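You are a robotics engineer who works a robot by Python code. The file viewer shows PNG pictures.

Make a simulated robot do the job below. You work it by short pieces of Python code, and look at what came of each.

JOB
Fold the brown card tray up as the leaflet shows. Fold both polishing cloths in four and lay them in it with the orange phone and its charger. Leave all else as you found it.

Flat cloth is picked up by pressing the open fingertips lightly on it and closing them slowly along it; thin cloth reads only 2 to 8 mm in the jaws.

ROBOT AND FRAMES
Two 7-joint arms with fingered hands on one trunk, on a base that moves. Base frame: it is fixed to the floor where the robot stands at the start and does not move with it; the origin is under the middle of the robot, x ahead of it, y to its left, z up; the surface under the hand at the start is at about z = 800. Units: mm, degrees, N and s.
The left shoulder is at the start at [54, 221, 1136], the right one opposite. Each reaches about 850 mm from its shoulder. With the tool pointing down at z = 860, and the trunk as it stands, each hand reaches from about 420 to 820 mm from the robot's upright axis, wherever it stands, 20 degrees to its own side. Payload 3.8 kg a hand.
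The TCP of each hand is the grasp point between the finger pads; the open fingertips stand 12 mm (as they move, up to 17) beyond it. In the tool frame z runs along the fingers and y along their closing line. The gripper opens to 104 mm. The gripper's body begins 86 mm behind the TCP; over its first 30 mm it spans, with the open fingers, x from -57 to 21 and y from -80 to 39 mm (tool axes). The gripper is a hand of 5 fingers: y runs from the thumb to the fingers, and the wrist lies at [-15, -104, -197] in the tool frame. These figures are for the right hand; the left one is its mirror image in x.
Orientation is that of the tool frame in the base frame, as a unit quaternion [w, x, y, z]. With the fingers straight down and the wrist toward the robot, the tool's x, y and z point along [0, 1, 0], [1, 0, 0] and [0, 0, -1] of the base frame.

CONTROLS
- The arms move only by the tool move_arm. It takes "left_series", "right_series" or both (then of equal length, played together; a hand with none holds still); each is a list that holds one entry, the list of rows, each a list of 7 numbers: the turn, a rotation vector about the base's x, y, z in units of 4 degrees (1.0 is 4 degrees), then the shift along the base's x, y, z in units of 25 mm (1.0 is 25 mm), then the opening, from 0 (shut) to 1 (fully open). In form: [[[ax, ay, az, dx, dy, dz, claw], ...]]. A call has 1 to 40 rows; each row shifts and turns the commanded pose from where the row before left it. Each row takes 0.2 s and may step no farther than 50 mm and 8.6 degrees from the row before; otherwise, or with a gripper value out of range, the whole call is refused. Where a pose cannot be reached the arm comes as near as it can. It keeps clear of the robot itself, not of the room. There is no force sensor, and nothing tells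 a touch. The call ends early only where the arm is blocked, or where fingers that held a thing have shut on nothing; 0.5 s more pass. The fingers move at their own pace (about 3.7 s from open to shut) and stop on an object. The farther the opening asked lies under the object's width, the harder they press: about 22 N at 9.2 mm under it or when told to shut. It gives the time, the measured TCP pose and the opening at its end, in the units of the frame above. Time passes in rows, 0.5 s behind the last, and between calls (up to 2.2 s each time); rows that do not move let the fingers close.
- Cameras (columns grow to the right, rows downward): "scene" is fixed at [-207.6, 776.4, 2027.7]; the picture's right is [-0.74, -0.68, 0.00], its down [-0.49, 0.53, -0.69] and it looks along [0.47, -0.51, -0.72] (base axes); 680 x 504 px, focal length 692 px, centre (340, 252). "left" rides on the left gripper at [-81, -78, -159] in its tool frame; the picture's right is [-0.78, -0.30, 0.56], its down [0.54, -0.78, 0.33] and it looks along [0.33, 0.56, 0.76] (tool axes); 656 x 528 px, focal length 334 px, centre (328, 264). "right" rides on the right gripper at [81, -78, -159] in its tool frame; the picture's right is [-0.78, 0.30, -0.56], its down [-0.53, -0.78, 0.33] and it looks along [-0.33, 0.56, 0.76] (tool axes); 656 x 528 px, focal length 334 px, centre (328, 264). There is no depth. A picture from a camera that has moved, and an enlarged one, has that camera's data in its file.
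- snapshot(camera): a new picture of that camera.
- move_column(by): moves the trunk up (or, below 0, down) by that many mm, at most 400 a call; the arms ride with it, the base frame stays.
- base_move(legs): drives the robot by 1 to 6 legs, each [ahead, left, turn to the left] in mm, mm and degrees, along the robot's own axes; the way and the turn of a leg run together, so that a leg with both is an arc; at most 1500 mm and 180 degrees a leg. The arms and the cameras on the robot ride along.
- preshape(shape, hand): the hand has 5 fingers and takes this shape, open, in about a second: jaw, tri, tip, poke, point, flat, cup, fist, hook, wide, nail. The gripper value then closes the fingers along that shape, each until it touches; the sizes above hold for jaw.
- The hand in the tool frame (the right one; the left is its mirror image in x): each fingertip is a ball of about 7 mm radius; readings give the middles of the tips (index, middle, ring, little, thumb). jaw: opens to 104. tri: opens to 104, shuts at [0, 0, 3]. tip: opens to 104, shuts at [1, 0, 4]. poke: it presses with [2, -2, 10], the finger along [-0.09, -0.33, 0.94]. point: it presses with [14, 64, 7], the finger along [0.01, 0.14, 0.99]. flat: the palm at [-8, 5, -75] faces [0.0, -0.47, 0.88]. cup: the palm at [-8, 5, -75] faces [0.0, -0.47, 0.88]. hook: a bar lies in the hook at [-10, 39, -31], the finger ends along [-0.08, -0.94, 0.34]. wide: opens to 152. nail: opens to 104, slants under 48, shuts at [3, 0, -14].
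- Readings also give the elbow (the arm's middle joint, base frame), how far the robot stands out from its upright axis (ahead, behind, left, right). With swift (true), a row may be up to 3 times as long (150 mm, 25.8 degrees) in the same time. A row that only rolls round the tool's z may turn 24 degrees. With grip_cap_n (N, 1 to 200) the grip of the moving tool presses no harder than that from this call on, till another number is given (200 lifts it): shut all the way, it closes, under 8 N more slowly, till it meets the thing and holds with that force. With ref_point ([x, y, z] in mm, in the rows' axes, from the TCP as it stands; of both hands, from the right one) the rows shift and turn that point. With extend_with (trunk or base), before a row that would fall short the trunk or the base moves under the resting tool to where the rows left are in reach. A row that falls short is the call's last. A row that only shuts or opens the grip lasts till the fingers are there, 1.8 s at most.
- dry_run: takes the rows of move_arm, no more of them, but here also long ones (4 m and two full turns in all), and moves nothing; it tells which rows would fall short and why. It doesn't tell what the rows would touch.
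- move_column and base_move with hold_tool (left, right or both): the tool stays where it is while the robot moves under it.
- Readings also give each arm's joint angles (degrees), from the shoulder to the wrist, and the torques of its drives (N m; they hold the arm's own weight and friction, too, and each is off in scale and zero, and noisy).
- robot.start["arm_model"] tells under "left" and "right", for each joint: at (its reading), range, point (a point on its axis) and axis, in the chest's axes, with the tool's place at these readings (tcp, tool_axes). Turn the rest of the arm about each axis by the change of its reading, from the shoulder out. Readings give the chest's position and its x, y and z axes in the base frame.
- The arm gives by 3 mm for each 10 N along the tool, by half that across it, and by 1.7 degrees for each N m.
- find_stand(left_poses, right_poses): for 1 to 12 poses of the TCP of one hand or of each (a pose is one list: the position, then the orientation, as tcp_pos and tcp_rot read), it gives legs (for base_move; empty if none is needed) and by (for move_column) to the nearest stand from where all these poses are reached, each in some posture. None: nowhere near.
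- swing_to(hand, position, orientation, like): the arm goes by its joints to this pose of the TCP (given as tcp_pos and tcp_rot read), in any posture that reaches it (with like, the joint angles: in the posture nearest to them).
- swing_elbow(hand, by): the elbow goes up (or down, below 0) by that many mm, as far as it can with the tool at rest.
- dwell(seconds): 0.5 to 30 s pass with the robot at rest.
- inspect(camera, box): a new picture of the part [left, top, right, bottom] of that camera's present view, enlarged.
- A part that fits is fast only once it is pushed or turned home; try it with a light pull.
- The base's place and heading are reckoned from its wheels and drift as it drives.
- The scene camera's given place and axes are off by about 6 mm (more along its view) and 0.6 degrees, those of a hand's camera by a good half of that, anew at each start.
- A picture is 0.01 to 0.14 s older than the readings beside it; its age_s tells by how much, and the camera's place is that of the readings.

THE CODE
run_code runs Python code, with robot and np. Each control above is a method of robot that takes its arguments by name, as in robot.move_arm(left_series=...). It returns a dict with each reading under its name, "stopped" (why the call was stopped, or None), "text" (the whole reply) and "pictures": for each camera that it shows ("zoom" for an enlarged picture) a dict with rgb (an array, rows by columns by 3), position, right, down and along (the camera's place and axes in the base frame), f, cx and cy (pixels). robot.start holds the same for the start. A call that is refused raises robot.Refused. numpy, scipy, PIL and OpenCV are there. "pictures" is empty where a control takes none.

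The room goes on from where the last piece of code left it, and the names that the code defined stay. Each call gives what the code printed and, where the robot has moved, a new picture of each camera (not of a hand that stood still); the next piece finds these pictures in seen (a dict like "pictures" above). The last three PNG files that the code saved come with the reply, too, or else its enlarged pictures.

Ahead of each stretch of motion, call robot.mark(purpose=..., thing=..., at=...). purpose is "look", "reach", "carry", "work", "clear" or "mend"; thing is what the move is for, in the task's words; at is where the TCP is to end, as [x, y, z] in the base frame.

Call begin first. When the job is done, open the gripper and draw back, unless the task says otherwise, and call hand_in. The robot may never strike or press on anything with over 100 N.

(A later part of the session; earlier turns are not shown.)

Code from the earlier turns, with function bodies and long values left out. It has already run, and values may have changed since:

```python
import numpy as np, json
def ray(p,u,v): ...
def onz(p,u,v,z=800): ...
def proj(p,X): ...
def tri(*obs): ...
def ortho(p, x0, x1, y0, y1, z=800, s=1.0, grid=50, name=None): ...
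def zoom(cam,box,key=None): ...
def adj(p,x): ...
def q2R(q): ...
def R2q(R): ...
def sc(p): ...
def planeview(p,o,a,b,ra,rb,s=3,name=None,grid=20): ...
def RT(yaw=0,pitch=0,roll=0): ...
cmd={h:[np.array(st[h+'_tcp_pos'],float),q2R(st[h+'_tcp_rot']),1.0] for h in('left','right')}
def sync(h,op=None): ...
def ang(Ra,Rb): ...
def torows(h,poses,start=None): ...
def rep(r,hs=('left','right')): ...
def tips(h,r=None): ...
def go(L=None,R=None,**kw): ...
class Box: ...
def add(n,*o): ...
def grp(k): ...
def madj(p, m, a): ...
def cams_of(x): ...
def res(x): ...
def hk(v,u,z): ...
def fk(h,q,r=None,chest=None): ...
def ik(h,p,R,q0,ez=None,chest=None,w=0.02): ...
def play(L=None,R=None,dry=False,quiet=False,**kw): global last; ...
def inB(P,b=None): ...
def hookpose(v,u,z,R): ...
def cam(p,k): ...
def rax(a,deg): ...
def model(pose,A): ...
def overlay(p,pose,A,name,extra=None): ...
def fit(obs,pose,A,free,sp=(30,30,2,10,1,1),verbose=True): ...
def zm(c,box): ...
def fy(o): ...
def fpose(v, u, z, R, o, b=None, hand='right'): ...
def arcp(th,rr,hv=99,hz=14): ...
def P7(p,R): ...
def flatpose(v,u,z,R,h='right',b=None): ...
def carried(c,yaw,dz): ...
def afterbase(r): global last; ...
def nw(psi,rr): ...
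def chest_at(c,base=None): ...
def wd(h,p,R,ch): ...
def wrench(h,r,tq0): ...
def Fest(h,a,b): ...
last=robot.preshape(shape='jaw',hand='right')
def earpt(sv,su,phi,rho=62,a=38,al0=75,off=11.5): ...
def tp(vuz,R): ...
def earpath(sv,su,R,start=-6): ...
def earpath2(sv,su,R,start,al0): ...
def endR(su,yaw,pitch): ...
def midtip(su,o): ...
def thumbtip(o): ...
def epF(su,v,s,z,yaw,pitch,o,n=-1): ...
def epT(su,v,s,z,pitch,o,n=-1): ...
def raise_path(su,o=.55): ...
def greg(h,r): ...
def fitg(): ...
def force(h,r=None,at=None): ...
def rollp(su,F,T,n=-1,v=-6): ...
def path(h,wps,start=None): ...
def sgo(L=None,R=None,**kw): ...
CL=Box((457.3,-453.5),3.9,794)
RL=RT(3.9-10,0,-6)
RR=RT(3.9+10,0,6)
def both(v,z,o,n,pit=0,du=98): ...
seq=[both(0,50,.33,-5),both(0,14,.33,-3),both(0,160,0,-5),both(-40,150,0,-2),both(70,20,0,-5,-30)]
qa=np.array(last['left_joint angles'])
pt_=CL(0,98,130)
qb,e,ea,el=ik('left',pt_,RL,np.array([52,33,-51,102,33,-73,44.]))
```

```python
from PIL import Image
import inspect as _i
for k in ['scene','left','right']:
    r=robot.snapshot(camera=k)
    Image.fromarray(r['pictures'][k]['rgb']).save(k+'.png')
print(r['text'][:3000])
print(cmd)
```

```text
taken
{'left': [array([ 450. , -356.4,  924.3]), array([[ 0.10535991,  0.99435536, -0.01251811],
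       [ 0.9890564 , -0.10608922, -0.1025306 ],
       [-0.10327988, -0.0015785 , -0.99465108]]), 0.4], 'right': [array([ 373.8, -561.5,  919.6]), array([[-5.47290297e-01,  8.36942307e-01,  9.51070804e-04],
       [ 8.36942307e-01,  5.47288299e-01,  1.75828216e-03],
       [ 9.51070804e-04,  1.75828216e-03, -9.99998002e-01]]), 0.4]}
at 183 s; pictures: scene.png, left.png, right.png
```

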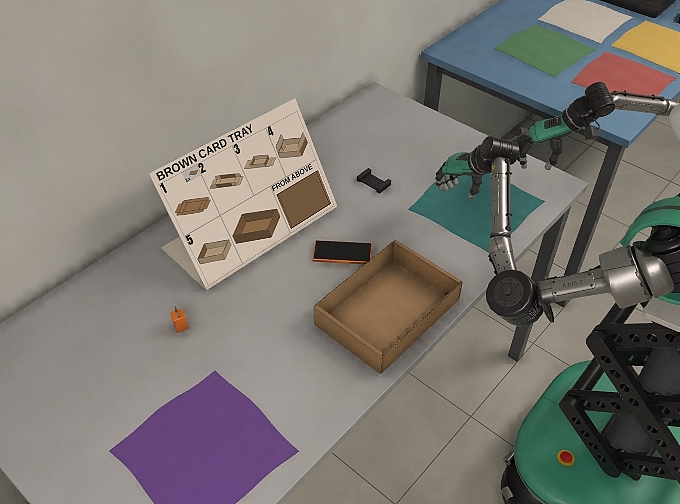

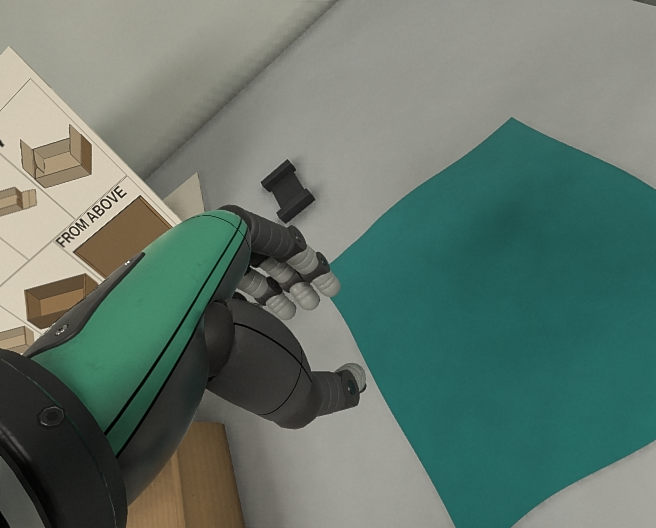

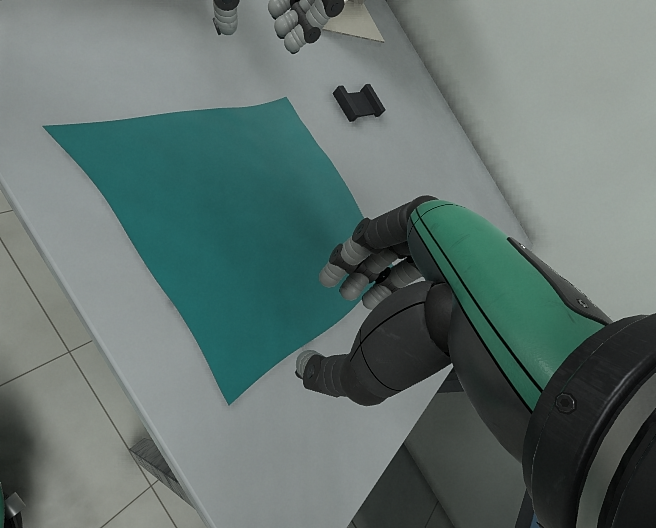

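```python
robot.mark(purpose='reach',thing='teal polishing cloth',at=CL(0,-98,12).tolist())
l1,r1=both(0,70,0.36,35);l2,r2=both(0,24,0.36,18)
Lp=path('left',[(l1[0],l1[1],0.36,-4),l2]);Rp=path('right',[(r1[0],r1[1],0.36,-4),r2])
print(len(Lp),len(Rp))
r=sgo(L=[(l1[0],l1[1],0.36,-4),l2],R=[(r1[0],r1[1],0.36,-4),r2])
print(tips('left'),tips('right'),force('left'),force('right'))
```

```text
7 7
t 184.9 stopped: None
left [ 451.4 -355.3  817.6] err [ 0.8  0.4 -0.4] [-0.1  0.1  0. ] open 38.9 q [48.5, 31.7, -50.7, 99.8, 30.8, -70.2, 43.1] tq [9.35, 1.52, 6.19, 5.28, -0.35, 1.09, 0.05]
right [ 464.3 -551.   818.3] err [0.3 0.3 0.3] [-0.2 -0.2 -0.1] open 38.6 q [48.7, 40.4, -50.5, 101.5, 37.7, -65.4, 39.4] tq [13.25, 3.29, 7.36, 4.2, -0.36, 0.77, 0.04]
[[ 477.1 -363.7  813.9]
 [ 478.1 -347.8  812.1]
 [ 479.7 -330.4  814.5]
 [ 485.1 -315.5  825.6]
 [ 424.3 -353.6  815.3]] [[ 488.6 -538.7  815.1]
 [ 492.2 -555.5  813. ]
 [ 497.4 -571.6  815.4]
 [ 502.2 -586.5  827.7]
 [ 437.7 -557.2  815.1]] [ 0.1 -0.9 -0.3] [ 0.1 -0.3 -0.1]
at 185 s; pictures: scene, right, left
```

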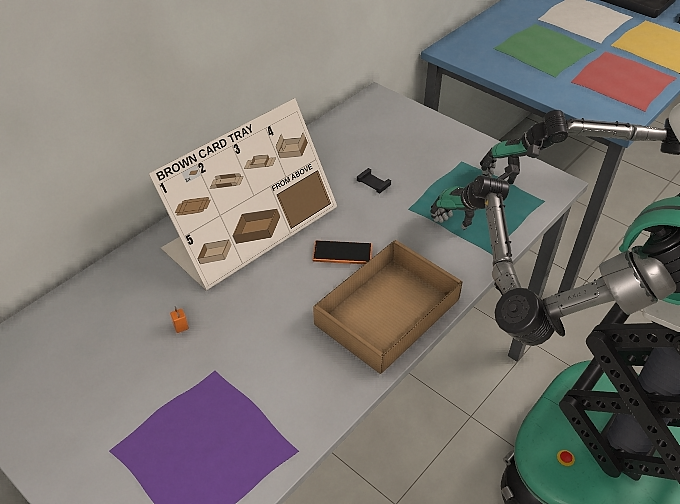

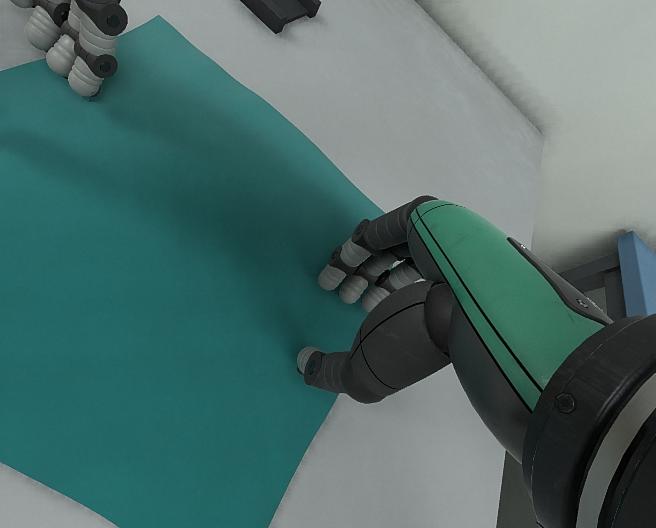

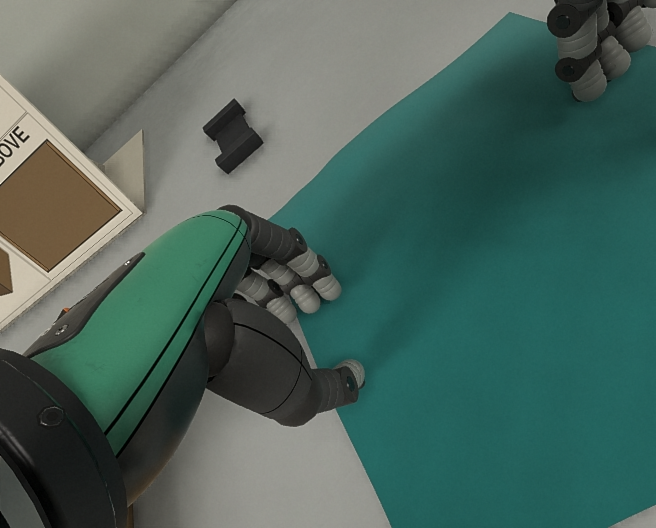

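```python
l1,r1=both(0,13,0.36,4,pit=2.5)
r=sgo(L=[l1],R=[r1])
print(tips('left'),tips('right'),force('left'),force('right'))
```

```text
t 186.0 stopped: None
left [ 450.2 -355.5  810.3] err [-0.4  0.2  3.3] [ 0.1  0.1 -0.2] open 38.9 q [46.6, 32.4, -51.1, 100.7, 27.9, -67.3, 44.2] tq [7.85, 0.53, 4.22, 2.99, -0.16, 0.26, -0.01]
right [ 463.2 -550.8  810.1] err [-0.8  0.5  3.1] [0.  0.1 0.3] open 38.8 q [46.6, 41.0, -50.5, 102.0, 35.4, -62.1, 40.3] tq [11.48, 2.77, 5.3, 2.81, -0.22, 0.29, -0.09]
[[ 476.1 -363.9  807.8]
 [ 477.1 -348.   806. ]
 [ 478.6 -330.6  808.3]
 [ 483.5 -315.6  819.6]
 [ 423.6 -352.7  807. ]] [[ 487.5 -538.4  807.9]
 [ 491.3 -555.1  805.8]
 [ 496.4 -571.3  808.2]
 [ 500.8 -586.4  820.4]
 [ 436.8 -557.   805.8]] [ 0.5 -0.9 -5.7] [ 0.8  0.4 -5.2]
at 186 s; pictures: scene, right, left
```

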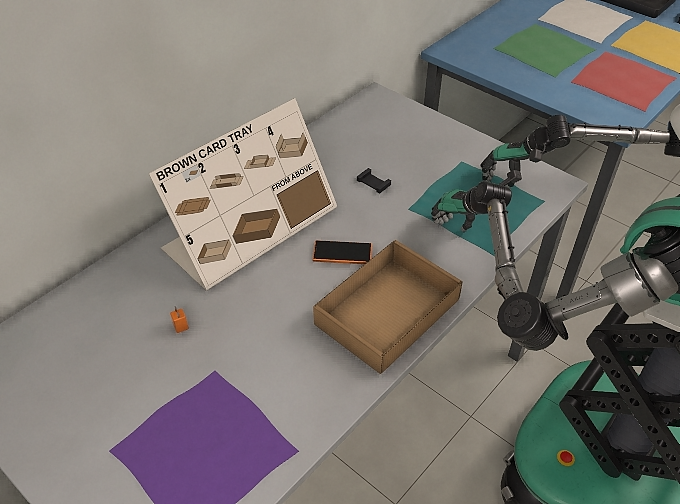

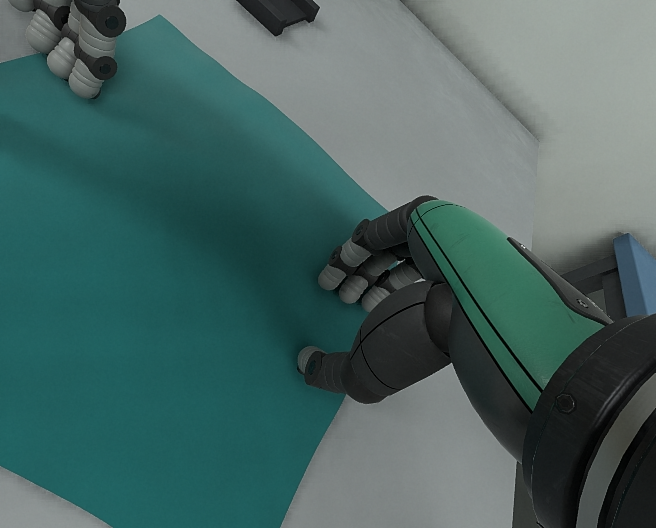

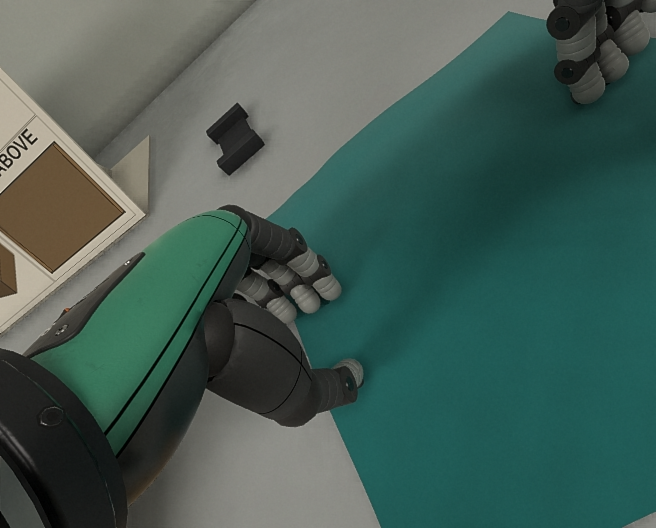

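```python
robot.mark(purpose='work',thing='teal polishing cloth (pinch its middle line)',at=CL(0,-98,13).tolist())
l1,r1=both(0,13.5,0.0,-8,pit=2.5)
r=sgo(L=[l1,(None,None,0,-1)],R=[r1,(None,None,0,-1)])
print(tips('left'),tips('right'),force('left'),force('right'))
print(r['text'])
```

```text
t 188.8 stopped: None
left [ 450.6 -355.2  808.5] err [-0.   0.5  1. ] [ 0.1  0.1 -0.2] open 6.8 q [46.4, 32.5, -51.1, 100.7, 27.7, -67.1, 44.3] tq [8.99, 1.87, 5.65, 3.86, -0.29, 0.28, -0.1]
right [ 463.3 -550.5  808.8] err [-0.7  0.8  1.3] [0.  0.1 0.3] open 5.4 q [46.5, 41.0, -50.5, 102.1, 35.2, -62.1, 40.4] tq [11.98, 3.14, 6.27, 3.11, -0.43, 0.23, -0.08]
[[ 459.  -363.8  806.2]
 [ 460.  -345.6  805.8]
 [ 460.  -329.3  806.4]
 [ 464.  -312.9  816.2]
 [ 448.9 -357.1  810.3]] [[ 472.9 -541.4  806.4]
 [ 473.6 -558.2  805. ]
 [ 474.4 -575.5  806.1]
 [ 479.9 -590.6  816.7]
 [ 462.4 -551.5  808.9]] [-1.5  1.3 -1.5] [ 0.2 -0.9 -3.1]
time: 188.8
left_tcp_pos: [450.6, -355.2, 808.5]
left_tcp_rot: [0.05, 0.743, 0.667, -0.025]
left_opening: 6.8
left_shape: jaw
left_fingertips: [[-7.3, 9.2, 3.5], [10.8, 8.2, 1.9], [26.8, 6.5, -0.4], [42.5, 9.2, -11.8], [-2.2, -1.4, -1.6]]
left_joint angles: [46.4, 32.5, -51.1, 100.7, 27.7, -67.1, 44.3]
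left_joint torques: [8.99, 1.87, 5.65, 3.86, -0.29, 0.28, -0.1]
left_elbow: [100.0, -88.9, 956.9]
right_tcp_pos: [463.3, -550.5, 808.8]
right_tcp_rot: [-0.029, 0.614, 0.787, 0.049]
right_opening: 5.4
right_shape: jaw
right_fingertips: [[6.2, 11.4, 3.6], [-10.4, 8.0, 3.1], [-27.1, 4.6, 0.0], [-41.9, 6.8, -12.1], [-0.7, -1.1, -0.2]]
right_joint angles: [46.5, 41.0, -50.5, 102.1, 35.2, -62.1, 40.4]
right_joint torques: [11.98, 3.14, 6.27, 3.11, -0.43, 0.23, -0.08]
right_elbow: [128.7, -842.0, 976.1]
left joints allow a turn about the tool's z of: [130.0, -80.0]
right joints allow a turn about the tool's z of: [160.0, -140.0]
trunk travel left (down, up): [-226.0, 230.0]
robot x, y, heading: [-103.7, -459.2, 3.2]
stands out: [620.0, 330.0, 440.0, 480.0]
chest position: [-94.2, -459.0, 1153.6]
chest axes: [[0.9887, 0.056, -0.1391], [-0.0565, 0.9984, 0.0], [0.1389, 0.0079, 0.9903]]
at 189 s; pictures: scene, right, left
```

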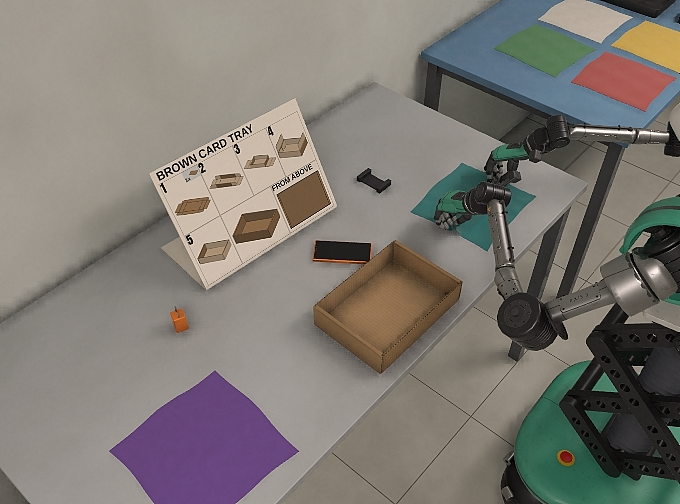

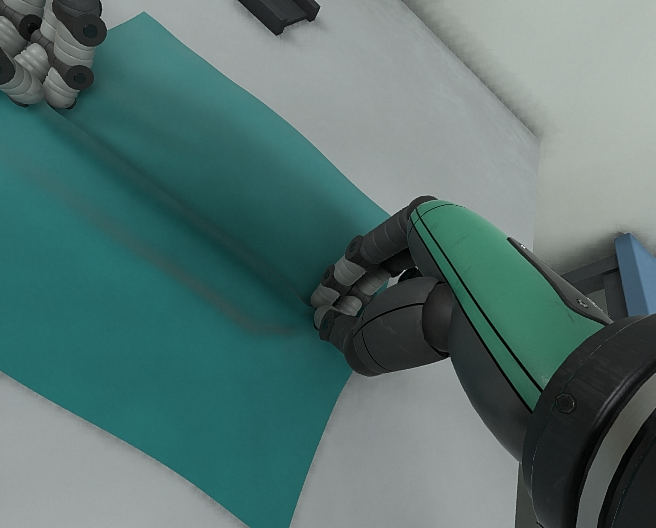

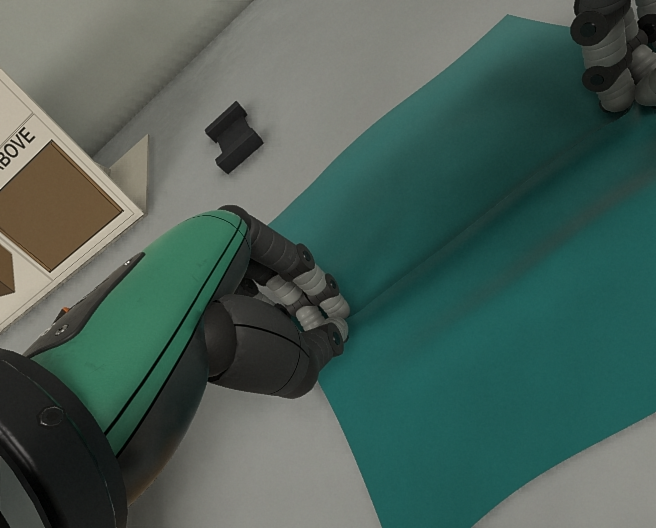

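```python
robot.mark(purpose='work',thing='teal polishing cloth (fold in half)',at=CL(0,-98,165).tolist())
l1,r1=both(0,30,0.0,8,pit=2.5);l2,r2=both(0,70,0.0,20,pit=0)
r=sgo(L=[l1,l2],R=[r1,r2])
```

```text
t 190.2 stopped: None
left [ 450.8 -355.9  863.9] err [ 0.2 -0.2 -0.1] [ 0.2 -0.2  0. ] open 1.7 q [51.7, 31.7, -48.4, 103.3, 33.3, -76.5, 42.9] tq [10.08, 1.38, 6.87, 3.84, -0.5, 0.49, -0.13]
right [ 463.8 -550.5  863.9] err [-0.2  0.8 -0.1] [-0.2 -0.  -0.1] open 0.5 q [53.0, 41.2, -49.3, 104.6, 41.4, -71.1, 39.9] tq [14.84, 2.71, 7.6, 3.26, -0.52, 0.41, -0.14]
at 190 s; pictures: scene, right, left
```

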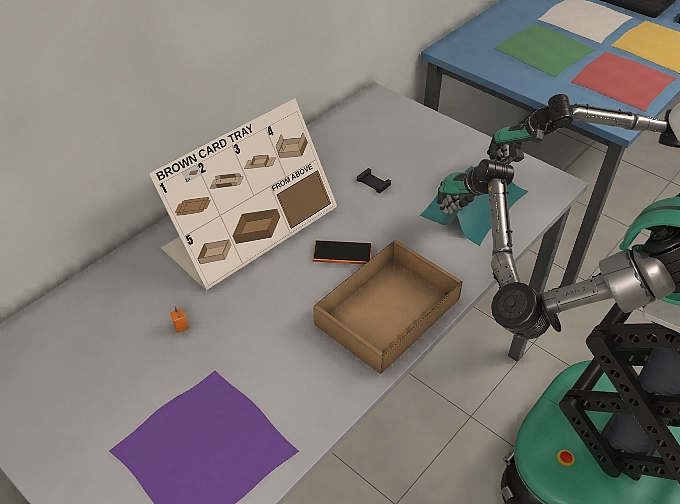

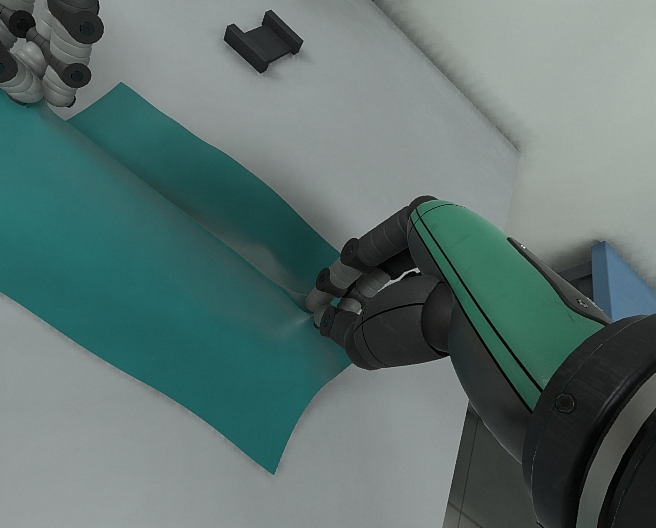

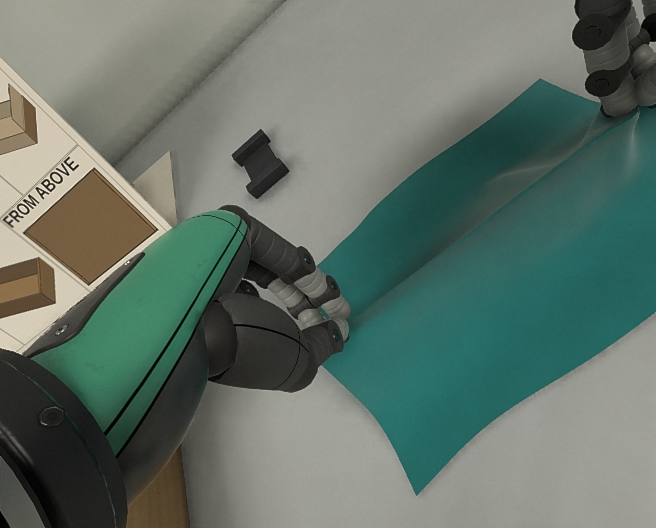

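```python
l1,r1=both(60,160,0.0,22,pit=8)
r=sgo(L=[l1],R=[r1])
```

```text
t 191.7 stopped: None
left [ 510.6 -351.8  953.2] err [ 0.1 -0.2 -0.8] [-0.2  0.  -0.2] open 0.0 q [61.8, 28.3, -45.7, 97.1, 34.8, -76.0, 39.6] tq [11.21, 1.62, 7.03, 3.19, -0.54, 0.69, -0.16]
right [ 523.6 -546.6  954.5] err [-0.2  0.6  0.5] [-0.2  0.1  0.3] open 0.5 q [62.4, 36.6, -45.6, 98.1, 42.5, -72.1, 35.6] tq [15.27, 4.02, 8.02, 3.01, -0.8, 0.62, -0.08]
at 192 s; pictures: scene, right, left
```

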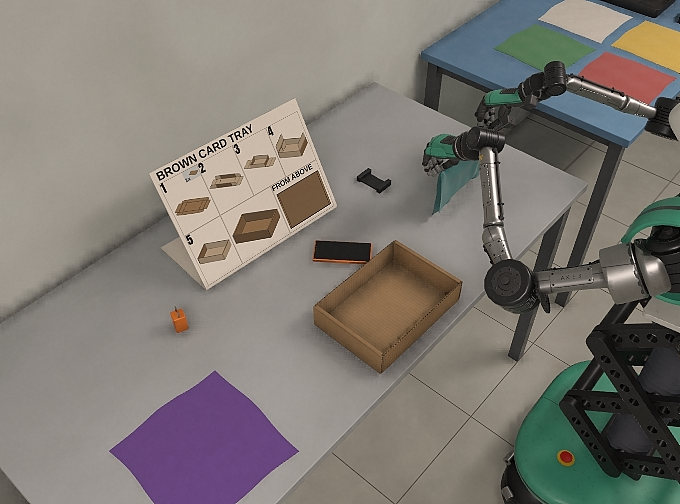

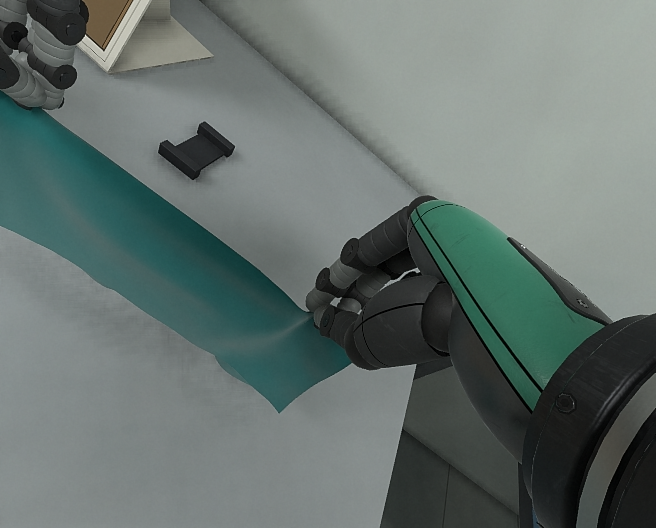

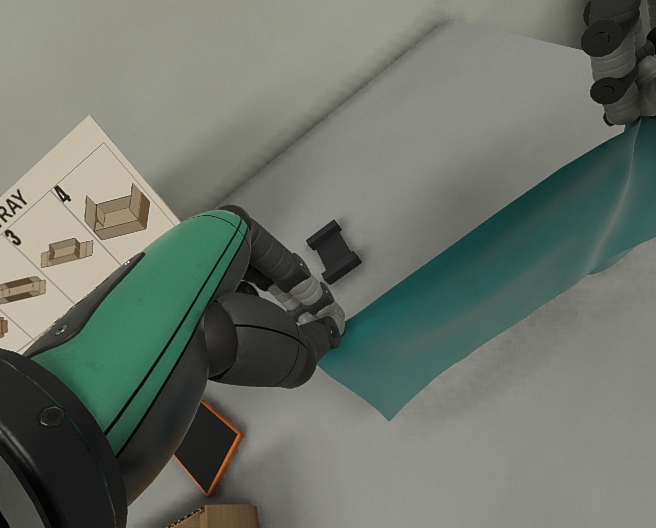

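```python
z=zm('scene',[400,100,540,230]);Image.fromarray(z['rgb']).save('a.png')
z2=zm('right',[100,220,420,480]);Image.fromarray(z2['rgb']).save('b.png')
z3=zm('left',[300,100,656,450]);Image.fromarray(z3['rgb']).save('c.png')
print(last['left_fingertips'],last['right_fingertips'])
```

```text
[[-1.8, 8.8, 4.8], [10.6, 4.3, 2.0], [27.3, 0.7, -0.2], [41.6, 3.6, -12.2], [-1.4, 2.2, -0.5]] [[8.4, 6.6, 3.9], [-11.5, 6.1, 2.9], [-27.4, 2.0, 0.1], [-41.6, 4.3, -11.9], [0.1, -0.2, -1.0]]
at 193 s; pictures: a.png, b.png, c.png
```

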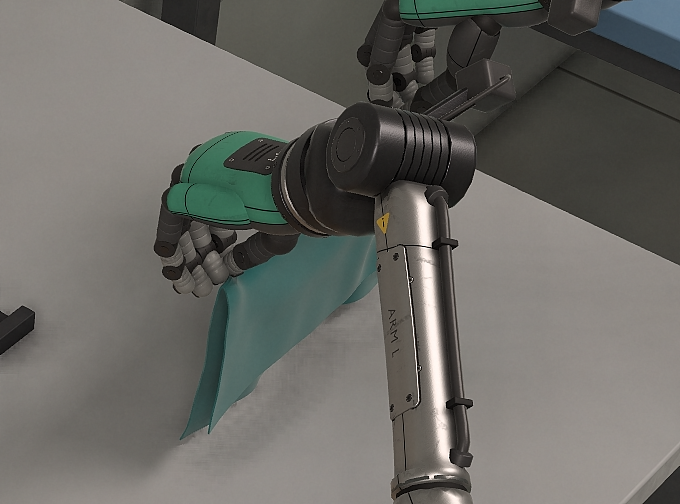

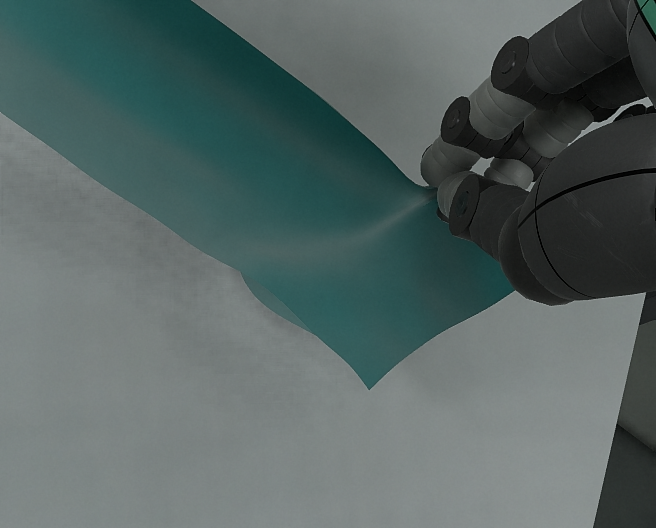

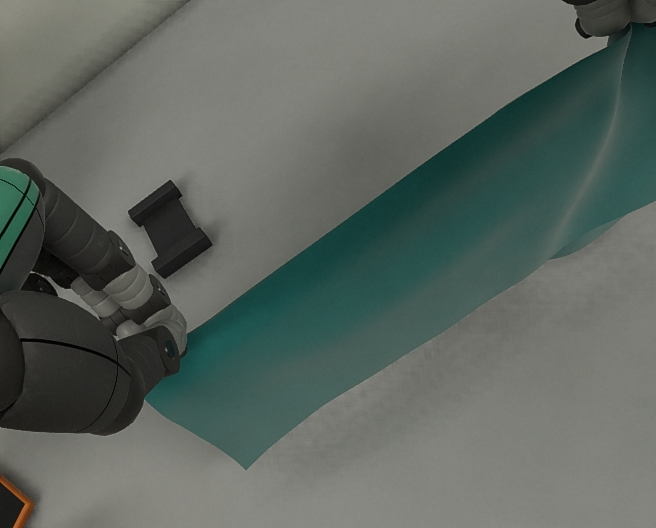

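```python
pl=cam(seen['left'],'left');pr=cam(seen['right'],'right')
a=tri((z,209,433),(pl,389,420));print(a)
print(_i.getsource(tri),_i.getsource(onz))
for zz in [795,800,810,820,830]: print(zz,inB(onz(z,180,439,zz),CL),inB(onz(z,209,433,zz),CL))
print(tri((pr,216,355),(pl,590,274)))
```

```text
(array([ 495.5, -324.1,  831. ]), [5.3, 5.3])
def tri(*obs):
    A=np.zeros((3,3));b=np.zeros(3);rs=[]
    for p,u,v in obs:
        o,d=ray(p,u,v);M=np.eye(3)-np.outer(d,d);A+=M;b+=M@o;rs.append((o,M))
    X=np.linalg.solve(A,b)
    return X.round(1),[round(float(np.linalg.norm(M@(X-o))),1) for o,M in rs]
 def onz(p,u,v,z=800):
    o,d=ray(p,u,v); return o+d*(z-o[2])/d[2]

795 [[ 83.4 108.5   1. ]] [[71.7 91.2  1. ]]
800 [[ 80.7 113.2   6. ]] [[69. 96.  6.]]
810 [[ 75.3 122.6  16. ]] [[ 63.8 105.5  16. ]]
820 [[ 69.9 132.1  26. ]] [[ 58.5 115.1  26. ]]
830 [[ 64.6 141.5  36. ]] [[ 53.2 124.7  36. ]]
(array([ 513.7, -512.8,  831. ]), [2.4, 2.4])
at 193 s; pictures: none, as the robot has not moved
```

```python
robot.mark(purpose='work',thing='teal polishing cloth (lay it down doubled)',at=CL(-85,-98,22).tolist())
W=[(45,138,10,-2),(15,108,14,-2),(-22,76,19,-2),(-55,46,24,-2),(-85,22,28,-3)]
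Ls=[both(v,z_,0,n,pit=p)[0] for v,z_,p,n in W];Rs=[both(v,z_,0,n,pit=p)[1] for v,z_,p,n in W]
r=sgo(L=Ls,R=Rs)
print(tips('left'),tips('right'),force('left'),force('right'))
```

```text
t 196.1 stopped: None
left [ 366.1 -360.8  815.9] err [ 0.3  0.7 -0.1] [-0.   0.  -0.2] open 0.0 q [21.4, 44.2, -52.0, 126.0, -17.9, -55.7, 70.5] tq [6.01, 4.63, 5.43, 5.51, -0.7, 0.26, -0.02]
right [ 378.5 -555.9  816.5] err [-0.7  1.2  0.5] [0.  0.1 0. ] open 0.3 q [17.3, 54.4, -45.9, 127.9, -13.7, -47.6, 72.9] tq [7.49, 5.29, 5.87, 4.72, -0.77, 0.16, -0.11]
[[ 375.9 -363.7  816. ]
 [ 371.3 -350.9  816. ]
 [ 369.6 -333.8  813.5]
 [ 368.2 -318.1  823.9]
 [ 367.7 -362.2  817.5]] [[ 383.9 -545.9  817. ]
 [ 387.8 -565.4  815.6]
 [ 386.8 -582.   814.5]
 [ 387.  -597.8  824.6]
 [ 377.9 -556.   817.3]] [-3.   3.2  1.2] [ 0.4 -1.4 -0.7]
at 196 s; pictures: scene, right, left
```

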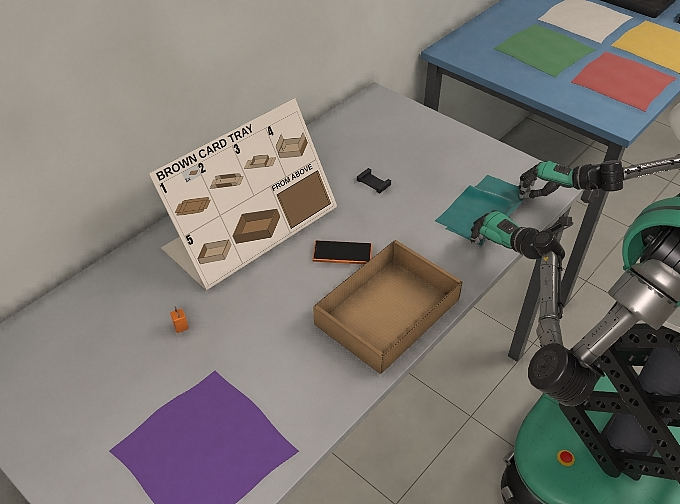

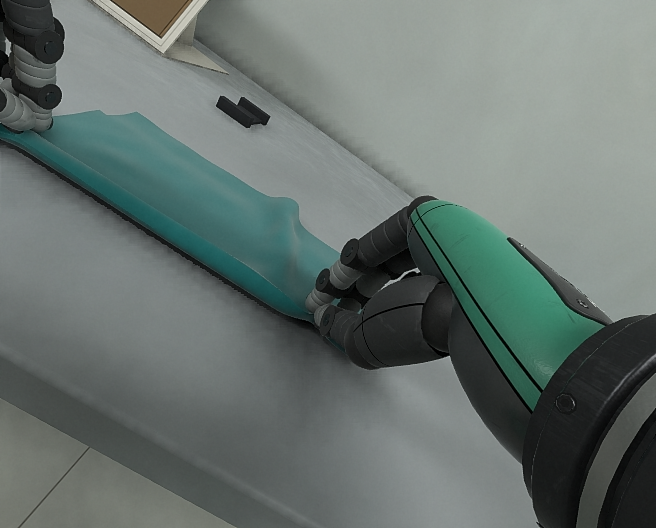

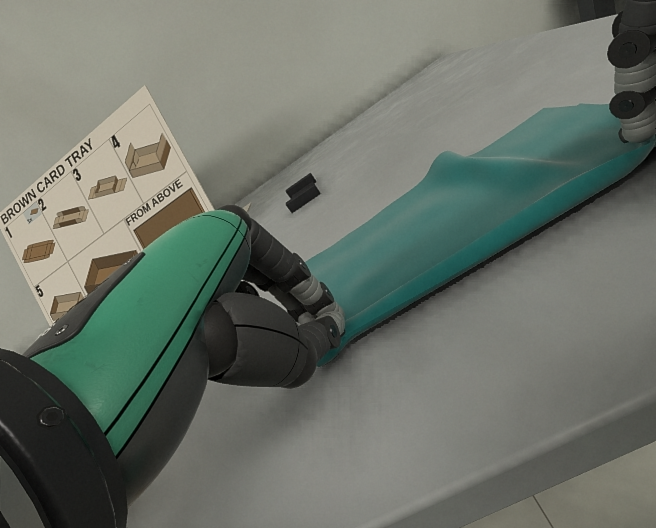

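```python
z=zm('scene',[420,160,550,260]);Image.fromarray(z['rgb']).save('a.png')
ortho(z,330,600,-640,-280,797,2.2,20,'b.png')
z3=zm('left',[300,60,656,380]);Image.fromarray(z3['rgb']).save('c.png')
```

```text
at 196 s; pictures: a.png, b.png, c.png
```

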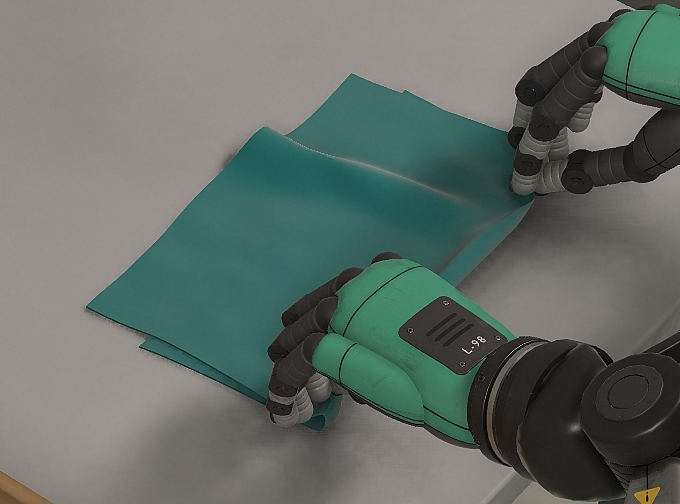

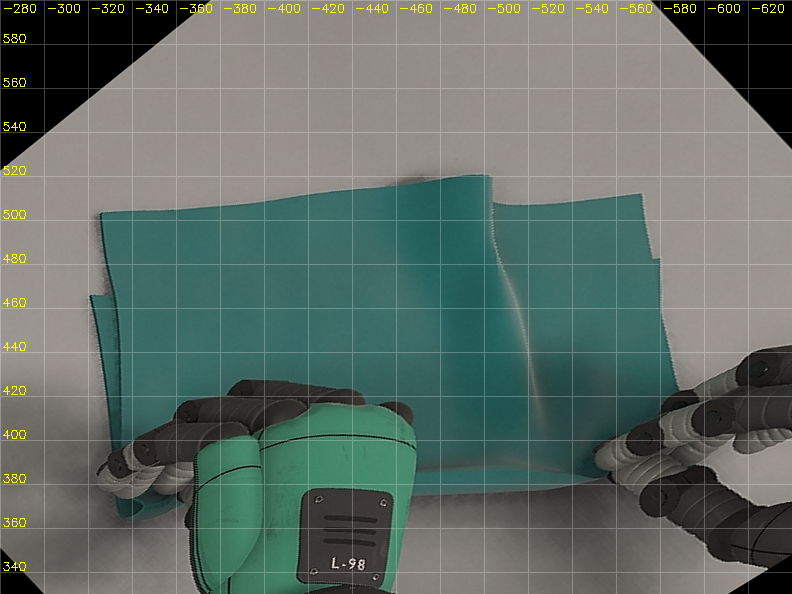

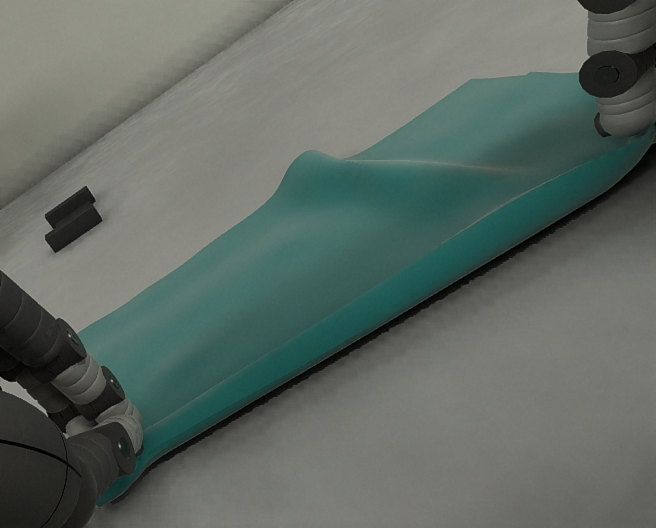

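```python
robot.mark(purpose='mend',thing='teal polishing cloth (lay it so the edges meet)',at=CL(70,-98,22).tolist())
W=[(-75,75,16,-2),(-72,125,6,-2),(-70,156,0,-2),(-52,138,-4,-2),(-22,108,-9,-2),(14,76,-14,-2),(45,46,-19,-2),(70,22,-24,-3)]
Ls=[both(v,z_,0,n,pit=p)[0] for v,z_,p,n in W];Rs=[both(v,z_,0,n,pit=p)[1] for v,z_,p,n in W]
r=sgo(L=Ls,R=Rs)
print(tips('left'),tips('right'),force('left'),force('right'))
z=zm('scene',[410,150,550,260]);Image.fromarray(z['rgb']).save('a.png')
ortho(z,330,600,-640,-280,797,2.2,20,'b.png')
```

```text
t 200.1 stopped: None
left [ 520.4 -351.2  816. ] err [-0.1 -0.2  0. ] [-0.3 -0.1  0.2] open 0.0 q [69.8, 8.4, -47.7, 47.8, 46.5, -80.6, 17.9] tq [12.49, 1.34, 3.3, 4.69, -0.44, 0.05, -0.09]
right [ 532.9 -545.1  817.1] err [-0.9  1.4  1.1] [ 0.   0.1 -0.1] open 0.5 q [70.7, 15.2, -51.3, 49.9, 53.2, -80.0, 14.0] tq [18.63, 2.42, 4.67, 3.74, -0.53, 0.26, -0.02]
[[ 526.2 -354.5  808.3]
 [ 524.9 -341.9  811.7]
 [ 523.9 -324.3  812.9]
 [ 532.9 -309.9  821.1]
 [ 522.5 -352.9  815.7]] [[ 534.9 -535.9  811.8]
 [ 539.8 -554.6  810.8]
 [ 541.1 -571.   813.3]
 [ 551.5 -584.1  821.8]
 [ 533.4 -543.6  817.1]] [-0.8  1.6 -2.1] [ 1.1 -2.5 -1.2]
at 200 s; pictures: scene, right, left, a.png, b.png
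```

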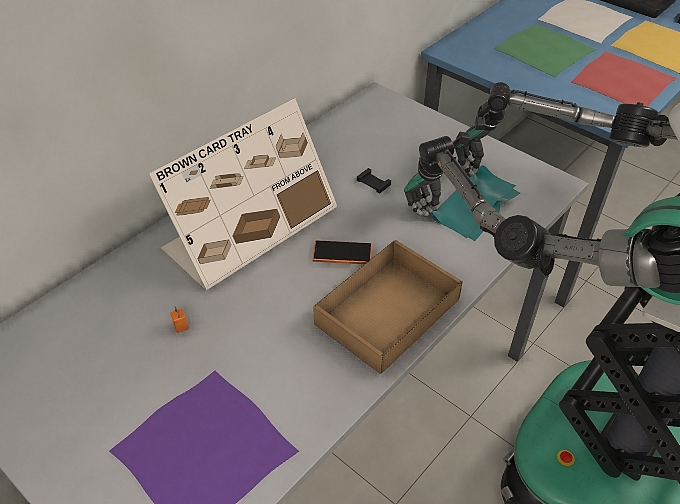

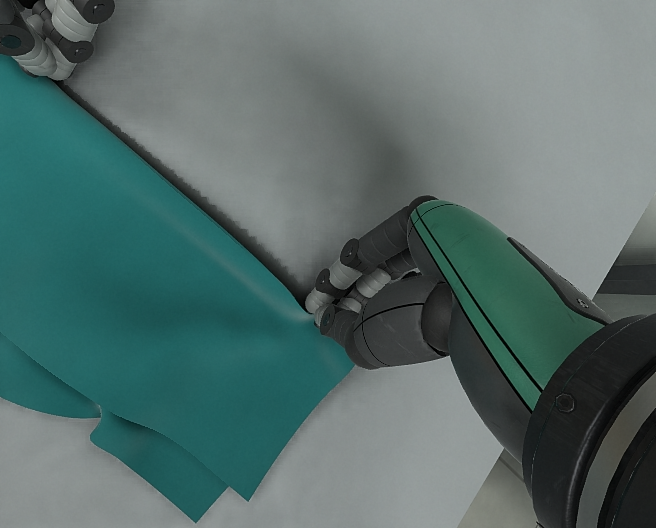

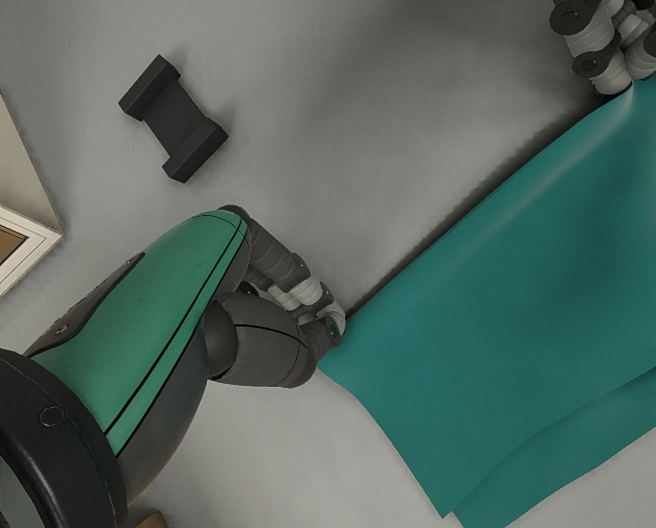

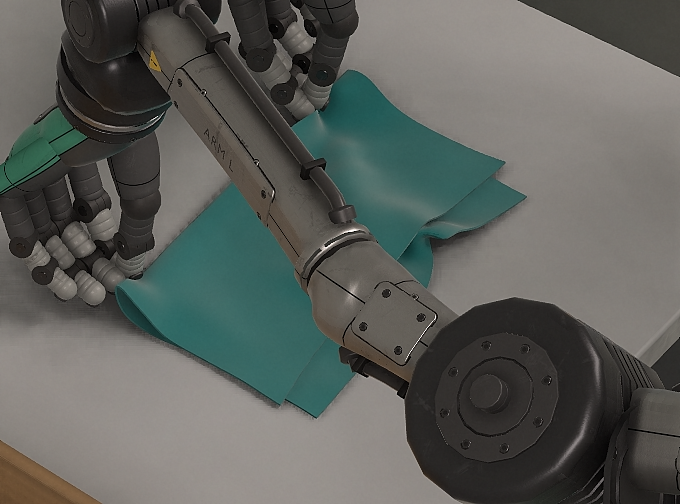

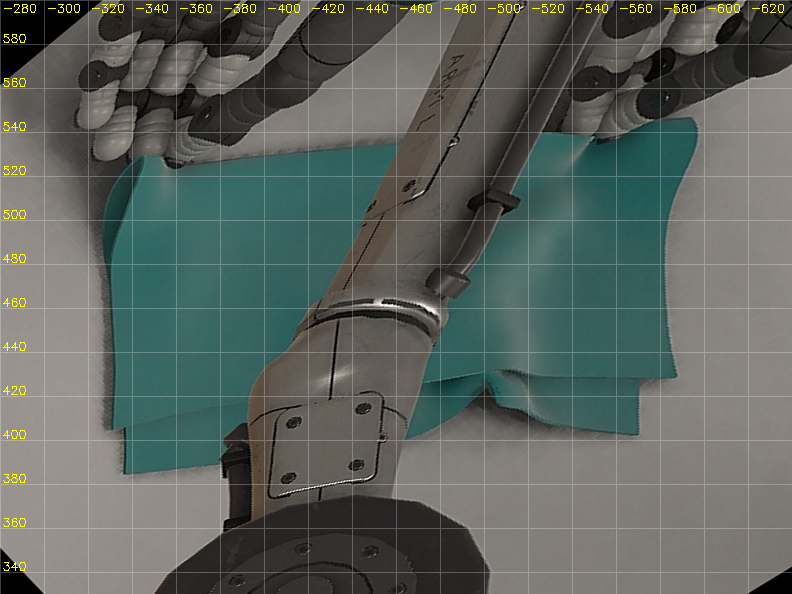

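```python
robot.mark(purpose='work',thing='teal polishing cloth (match the edges)',at=CL(48,-98,21).tolist())
l1,r1=both(48,21,0,-5,pit=-10)
r=sgo(L=[l1],R=[r1])
print(tips('left'),tips('right'),force('left'),force('right'))
z=zm('scene',[410,150,550,260]);Image.fromarray(z['rgb']).save('a.png')
ortho(z,330,600,-640,-280,797,2.2,20,'b.png')
```

```text
t 201.5 stopped: None
left [ 498.7 -352.5  814.8] err [ 0.2 -0.  -0.2] [-0.1 -0.1 -0.1] open 0.0 q [58.1, 21.4, -49.3, 77.7, 40.1, -74.3, 30.9] tq [11.09, 2.28, 6.18, 4.57, -0.47, 0.16, -0.17]
right [ 511.3 -547.1  815.8] err [-0.6  0.9  0.8] [-0.3  0.1  0.1] open 0.5 q [59.7, 29.1, -51.6, 79.1, 47.5, -71.6, 27.2] tq [16.29, 3.22, 7.11, 2.91, -0.52, 0.22, -0.14]
[[ 506.2 -355.8  808.8]
 [ 503.9 -343.2  811.5]
 [ 502.4 -325.6  812. ]
 [ 508.9 -310.8  821.7]
 [ 500.8 -354.1  815.1]] [[ 514.7 -537.8  811.7]
 [ 519.3 -556.5  810.7]
 [ 519.8 -573.   812.6]
 [ 527.7 -586.8  822.5]
 [ 511.8 -545.7  816. ]] [-1.8  2.6  0.2] [ 0.2 -2.9 -0.5]
at 202 s; pictures: scene, right, left, a.png, b.png
```

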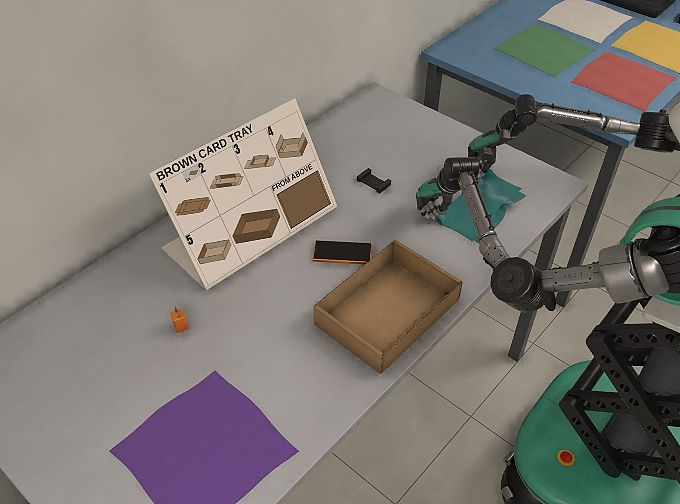

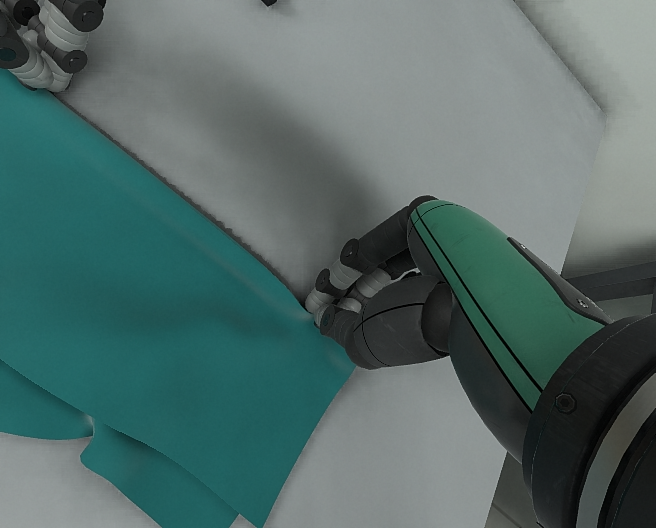

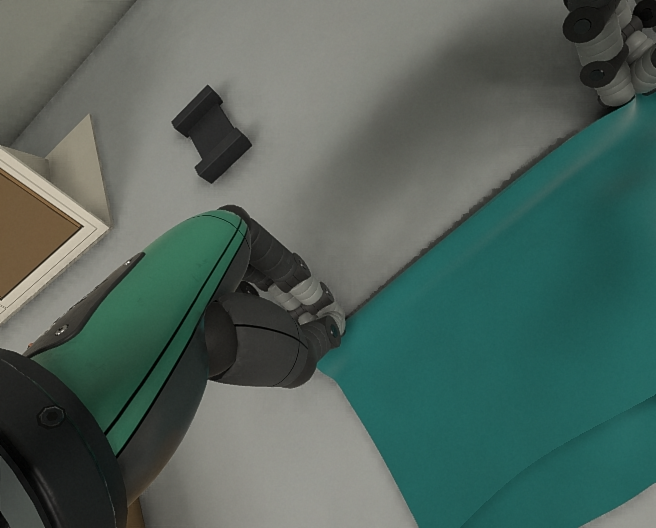

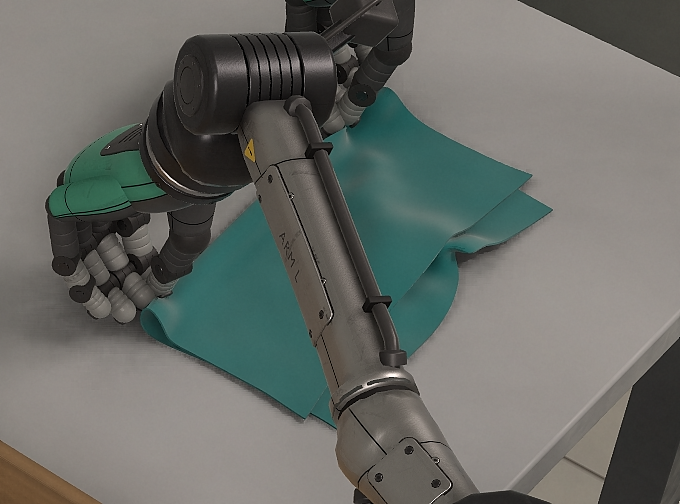

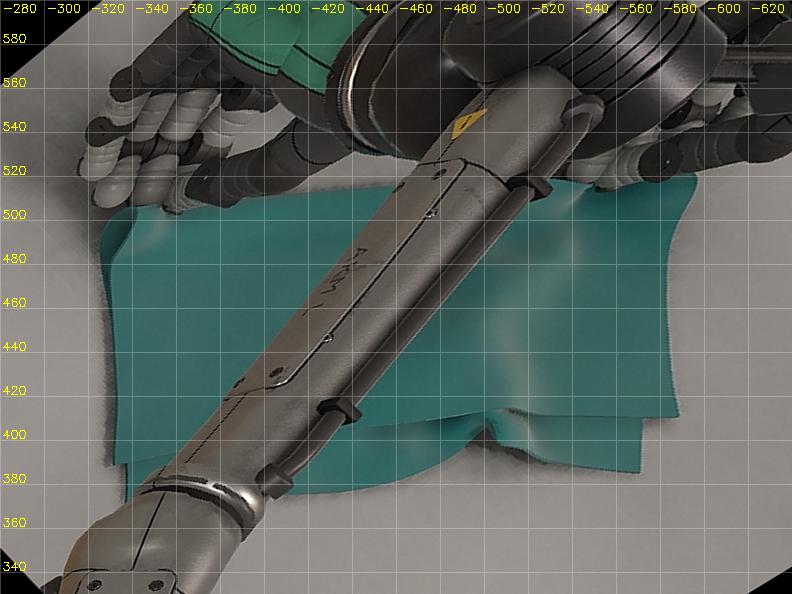

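```python
robot.mark(purpose='clear',thing='teal polishing cloth',at=CL(56,-98,60).tolist())
l1,r1=both(50,25,0.2,-4,pit=-10);l2,r2=both(56,62,0.3,-2,pit=-5)
Lw=[l1,l2,((455,-440,905),RT(-86,0,-4),0.3,-10)]
Rw=[r1,r2,((420,-690,960),RT(20,5,0),0.3,-10)]
go(L=Lw,R=Rw,dry=True)
```

```text
every row is in reach
left fingertips at the last pose, as now bent (base frame): [[455.0, -448.0, 900.0], [465.0, -443.0, 902.0], [482.0, -439.0, 903.0], [498.0, -440.0, 914.0], [455.0, -441.0, 906.0]]
right fingertips at the last pose, as now bent (base frame): [[423.0, -680.0, 957.0], [430.0, -698.0, 958.0], [431.0, -715.0, 961.0], [437.0, -729.0, 973.0], [420.0, -689.0, 961.0]]
at 202 s; pictures: scene
```

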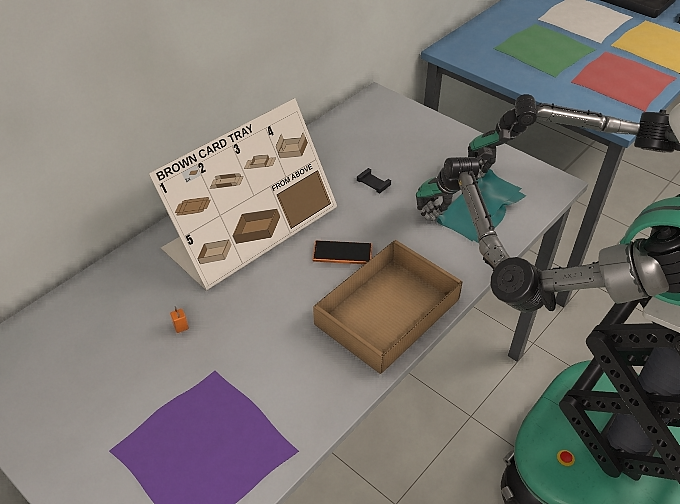

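```python
Rw=[r1,r2,((430,-655,960),RT(20,5,0),0.3,-10)]
r=sgo(L=Lw,R=Rw)
z=zm('scene',[410,150,550,260]);Image.fromarray(z['rgb']).save('a.png')
pl=cam(robot.snapshot(camera='left')['pictures']['left'],'left');pr=cam(robot.snapshot(camera='right')['pictures']['right'],'right')
ortho(pl,330,600,-640,-280,798,2.2,20,'b.png');ortho(pr,330,600,-640,-280,798,2.2,20,'c.png')
```

```text
t 205.8 stopped: None
left [ 455.5 -439.6  905.4] err [0.5 0.4 0.4] [-0.3  0.2  0. ] open 29.9 q [69.4, 12.4, -46.8, 65.3, 79.4, -85.7, -48.8] tq [12.54, -2.25, 5.2, 4.9, 0.37, 0.61, 0.06]
right [ 430.1 -655.3  960.9] err [ 0.1 -0.3  0.9] [-0.2 -0.3 -0. ] open 28.1 q [50.2, 63.7, -35.9, 119.8, 57.7, -69.8, 28.3] tq [11.57, 5.36, 8.29, 1.38, -0.29, 0.69, 0.0]
at 206 s; pictures: scene, right, left, a.png, b.png, c.png
```

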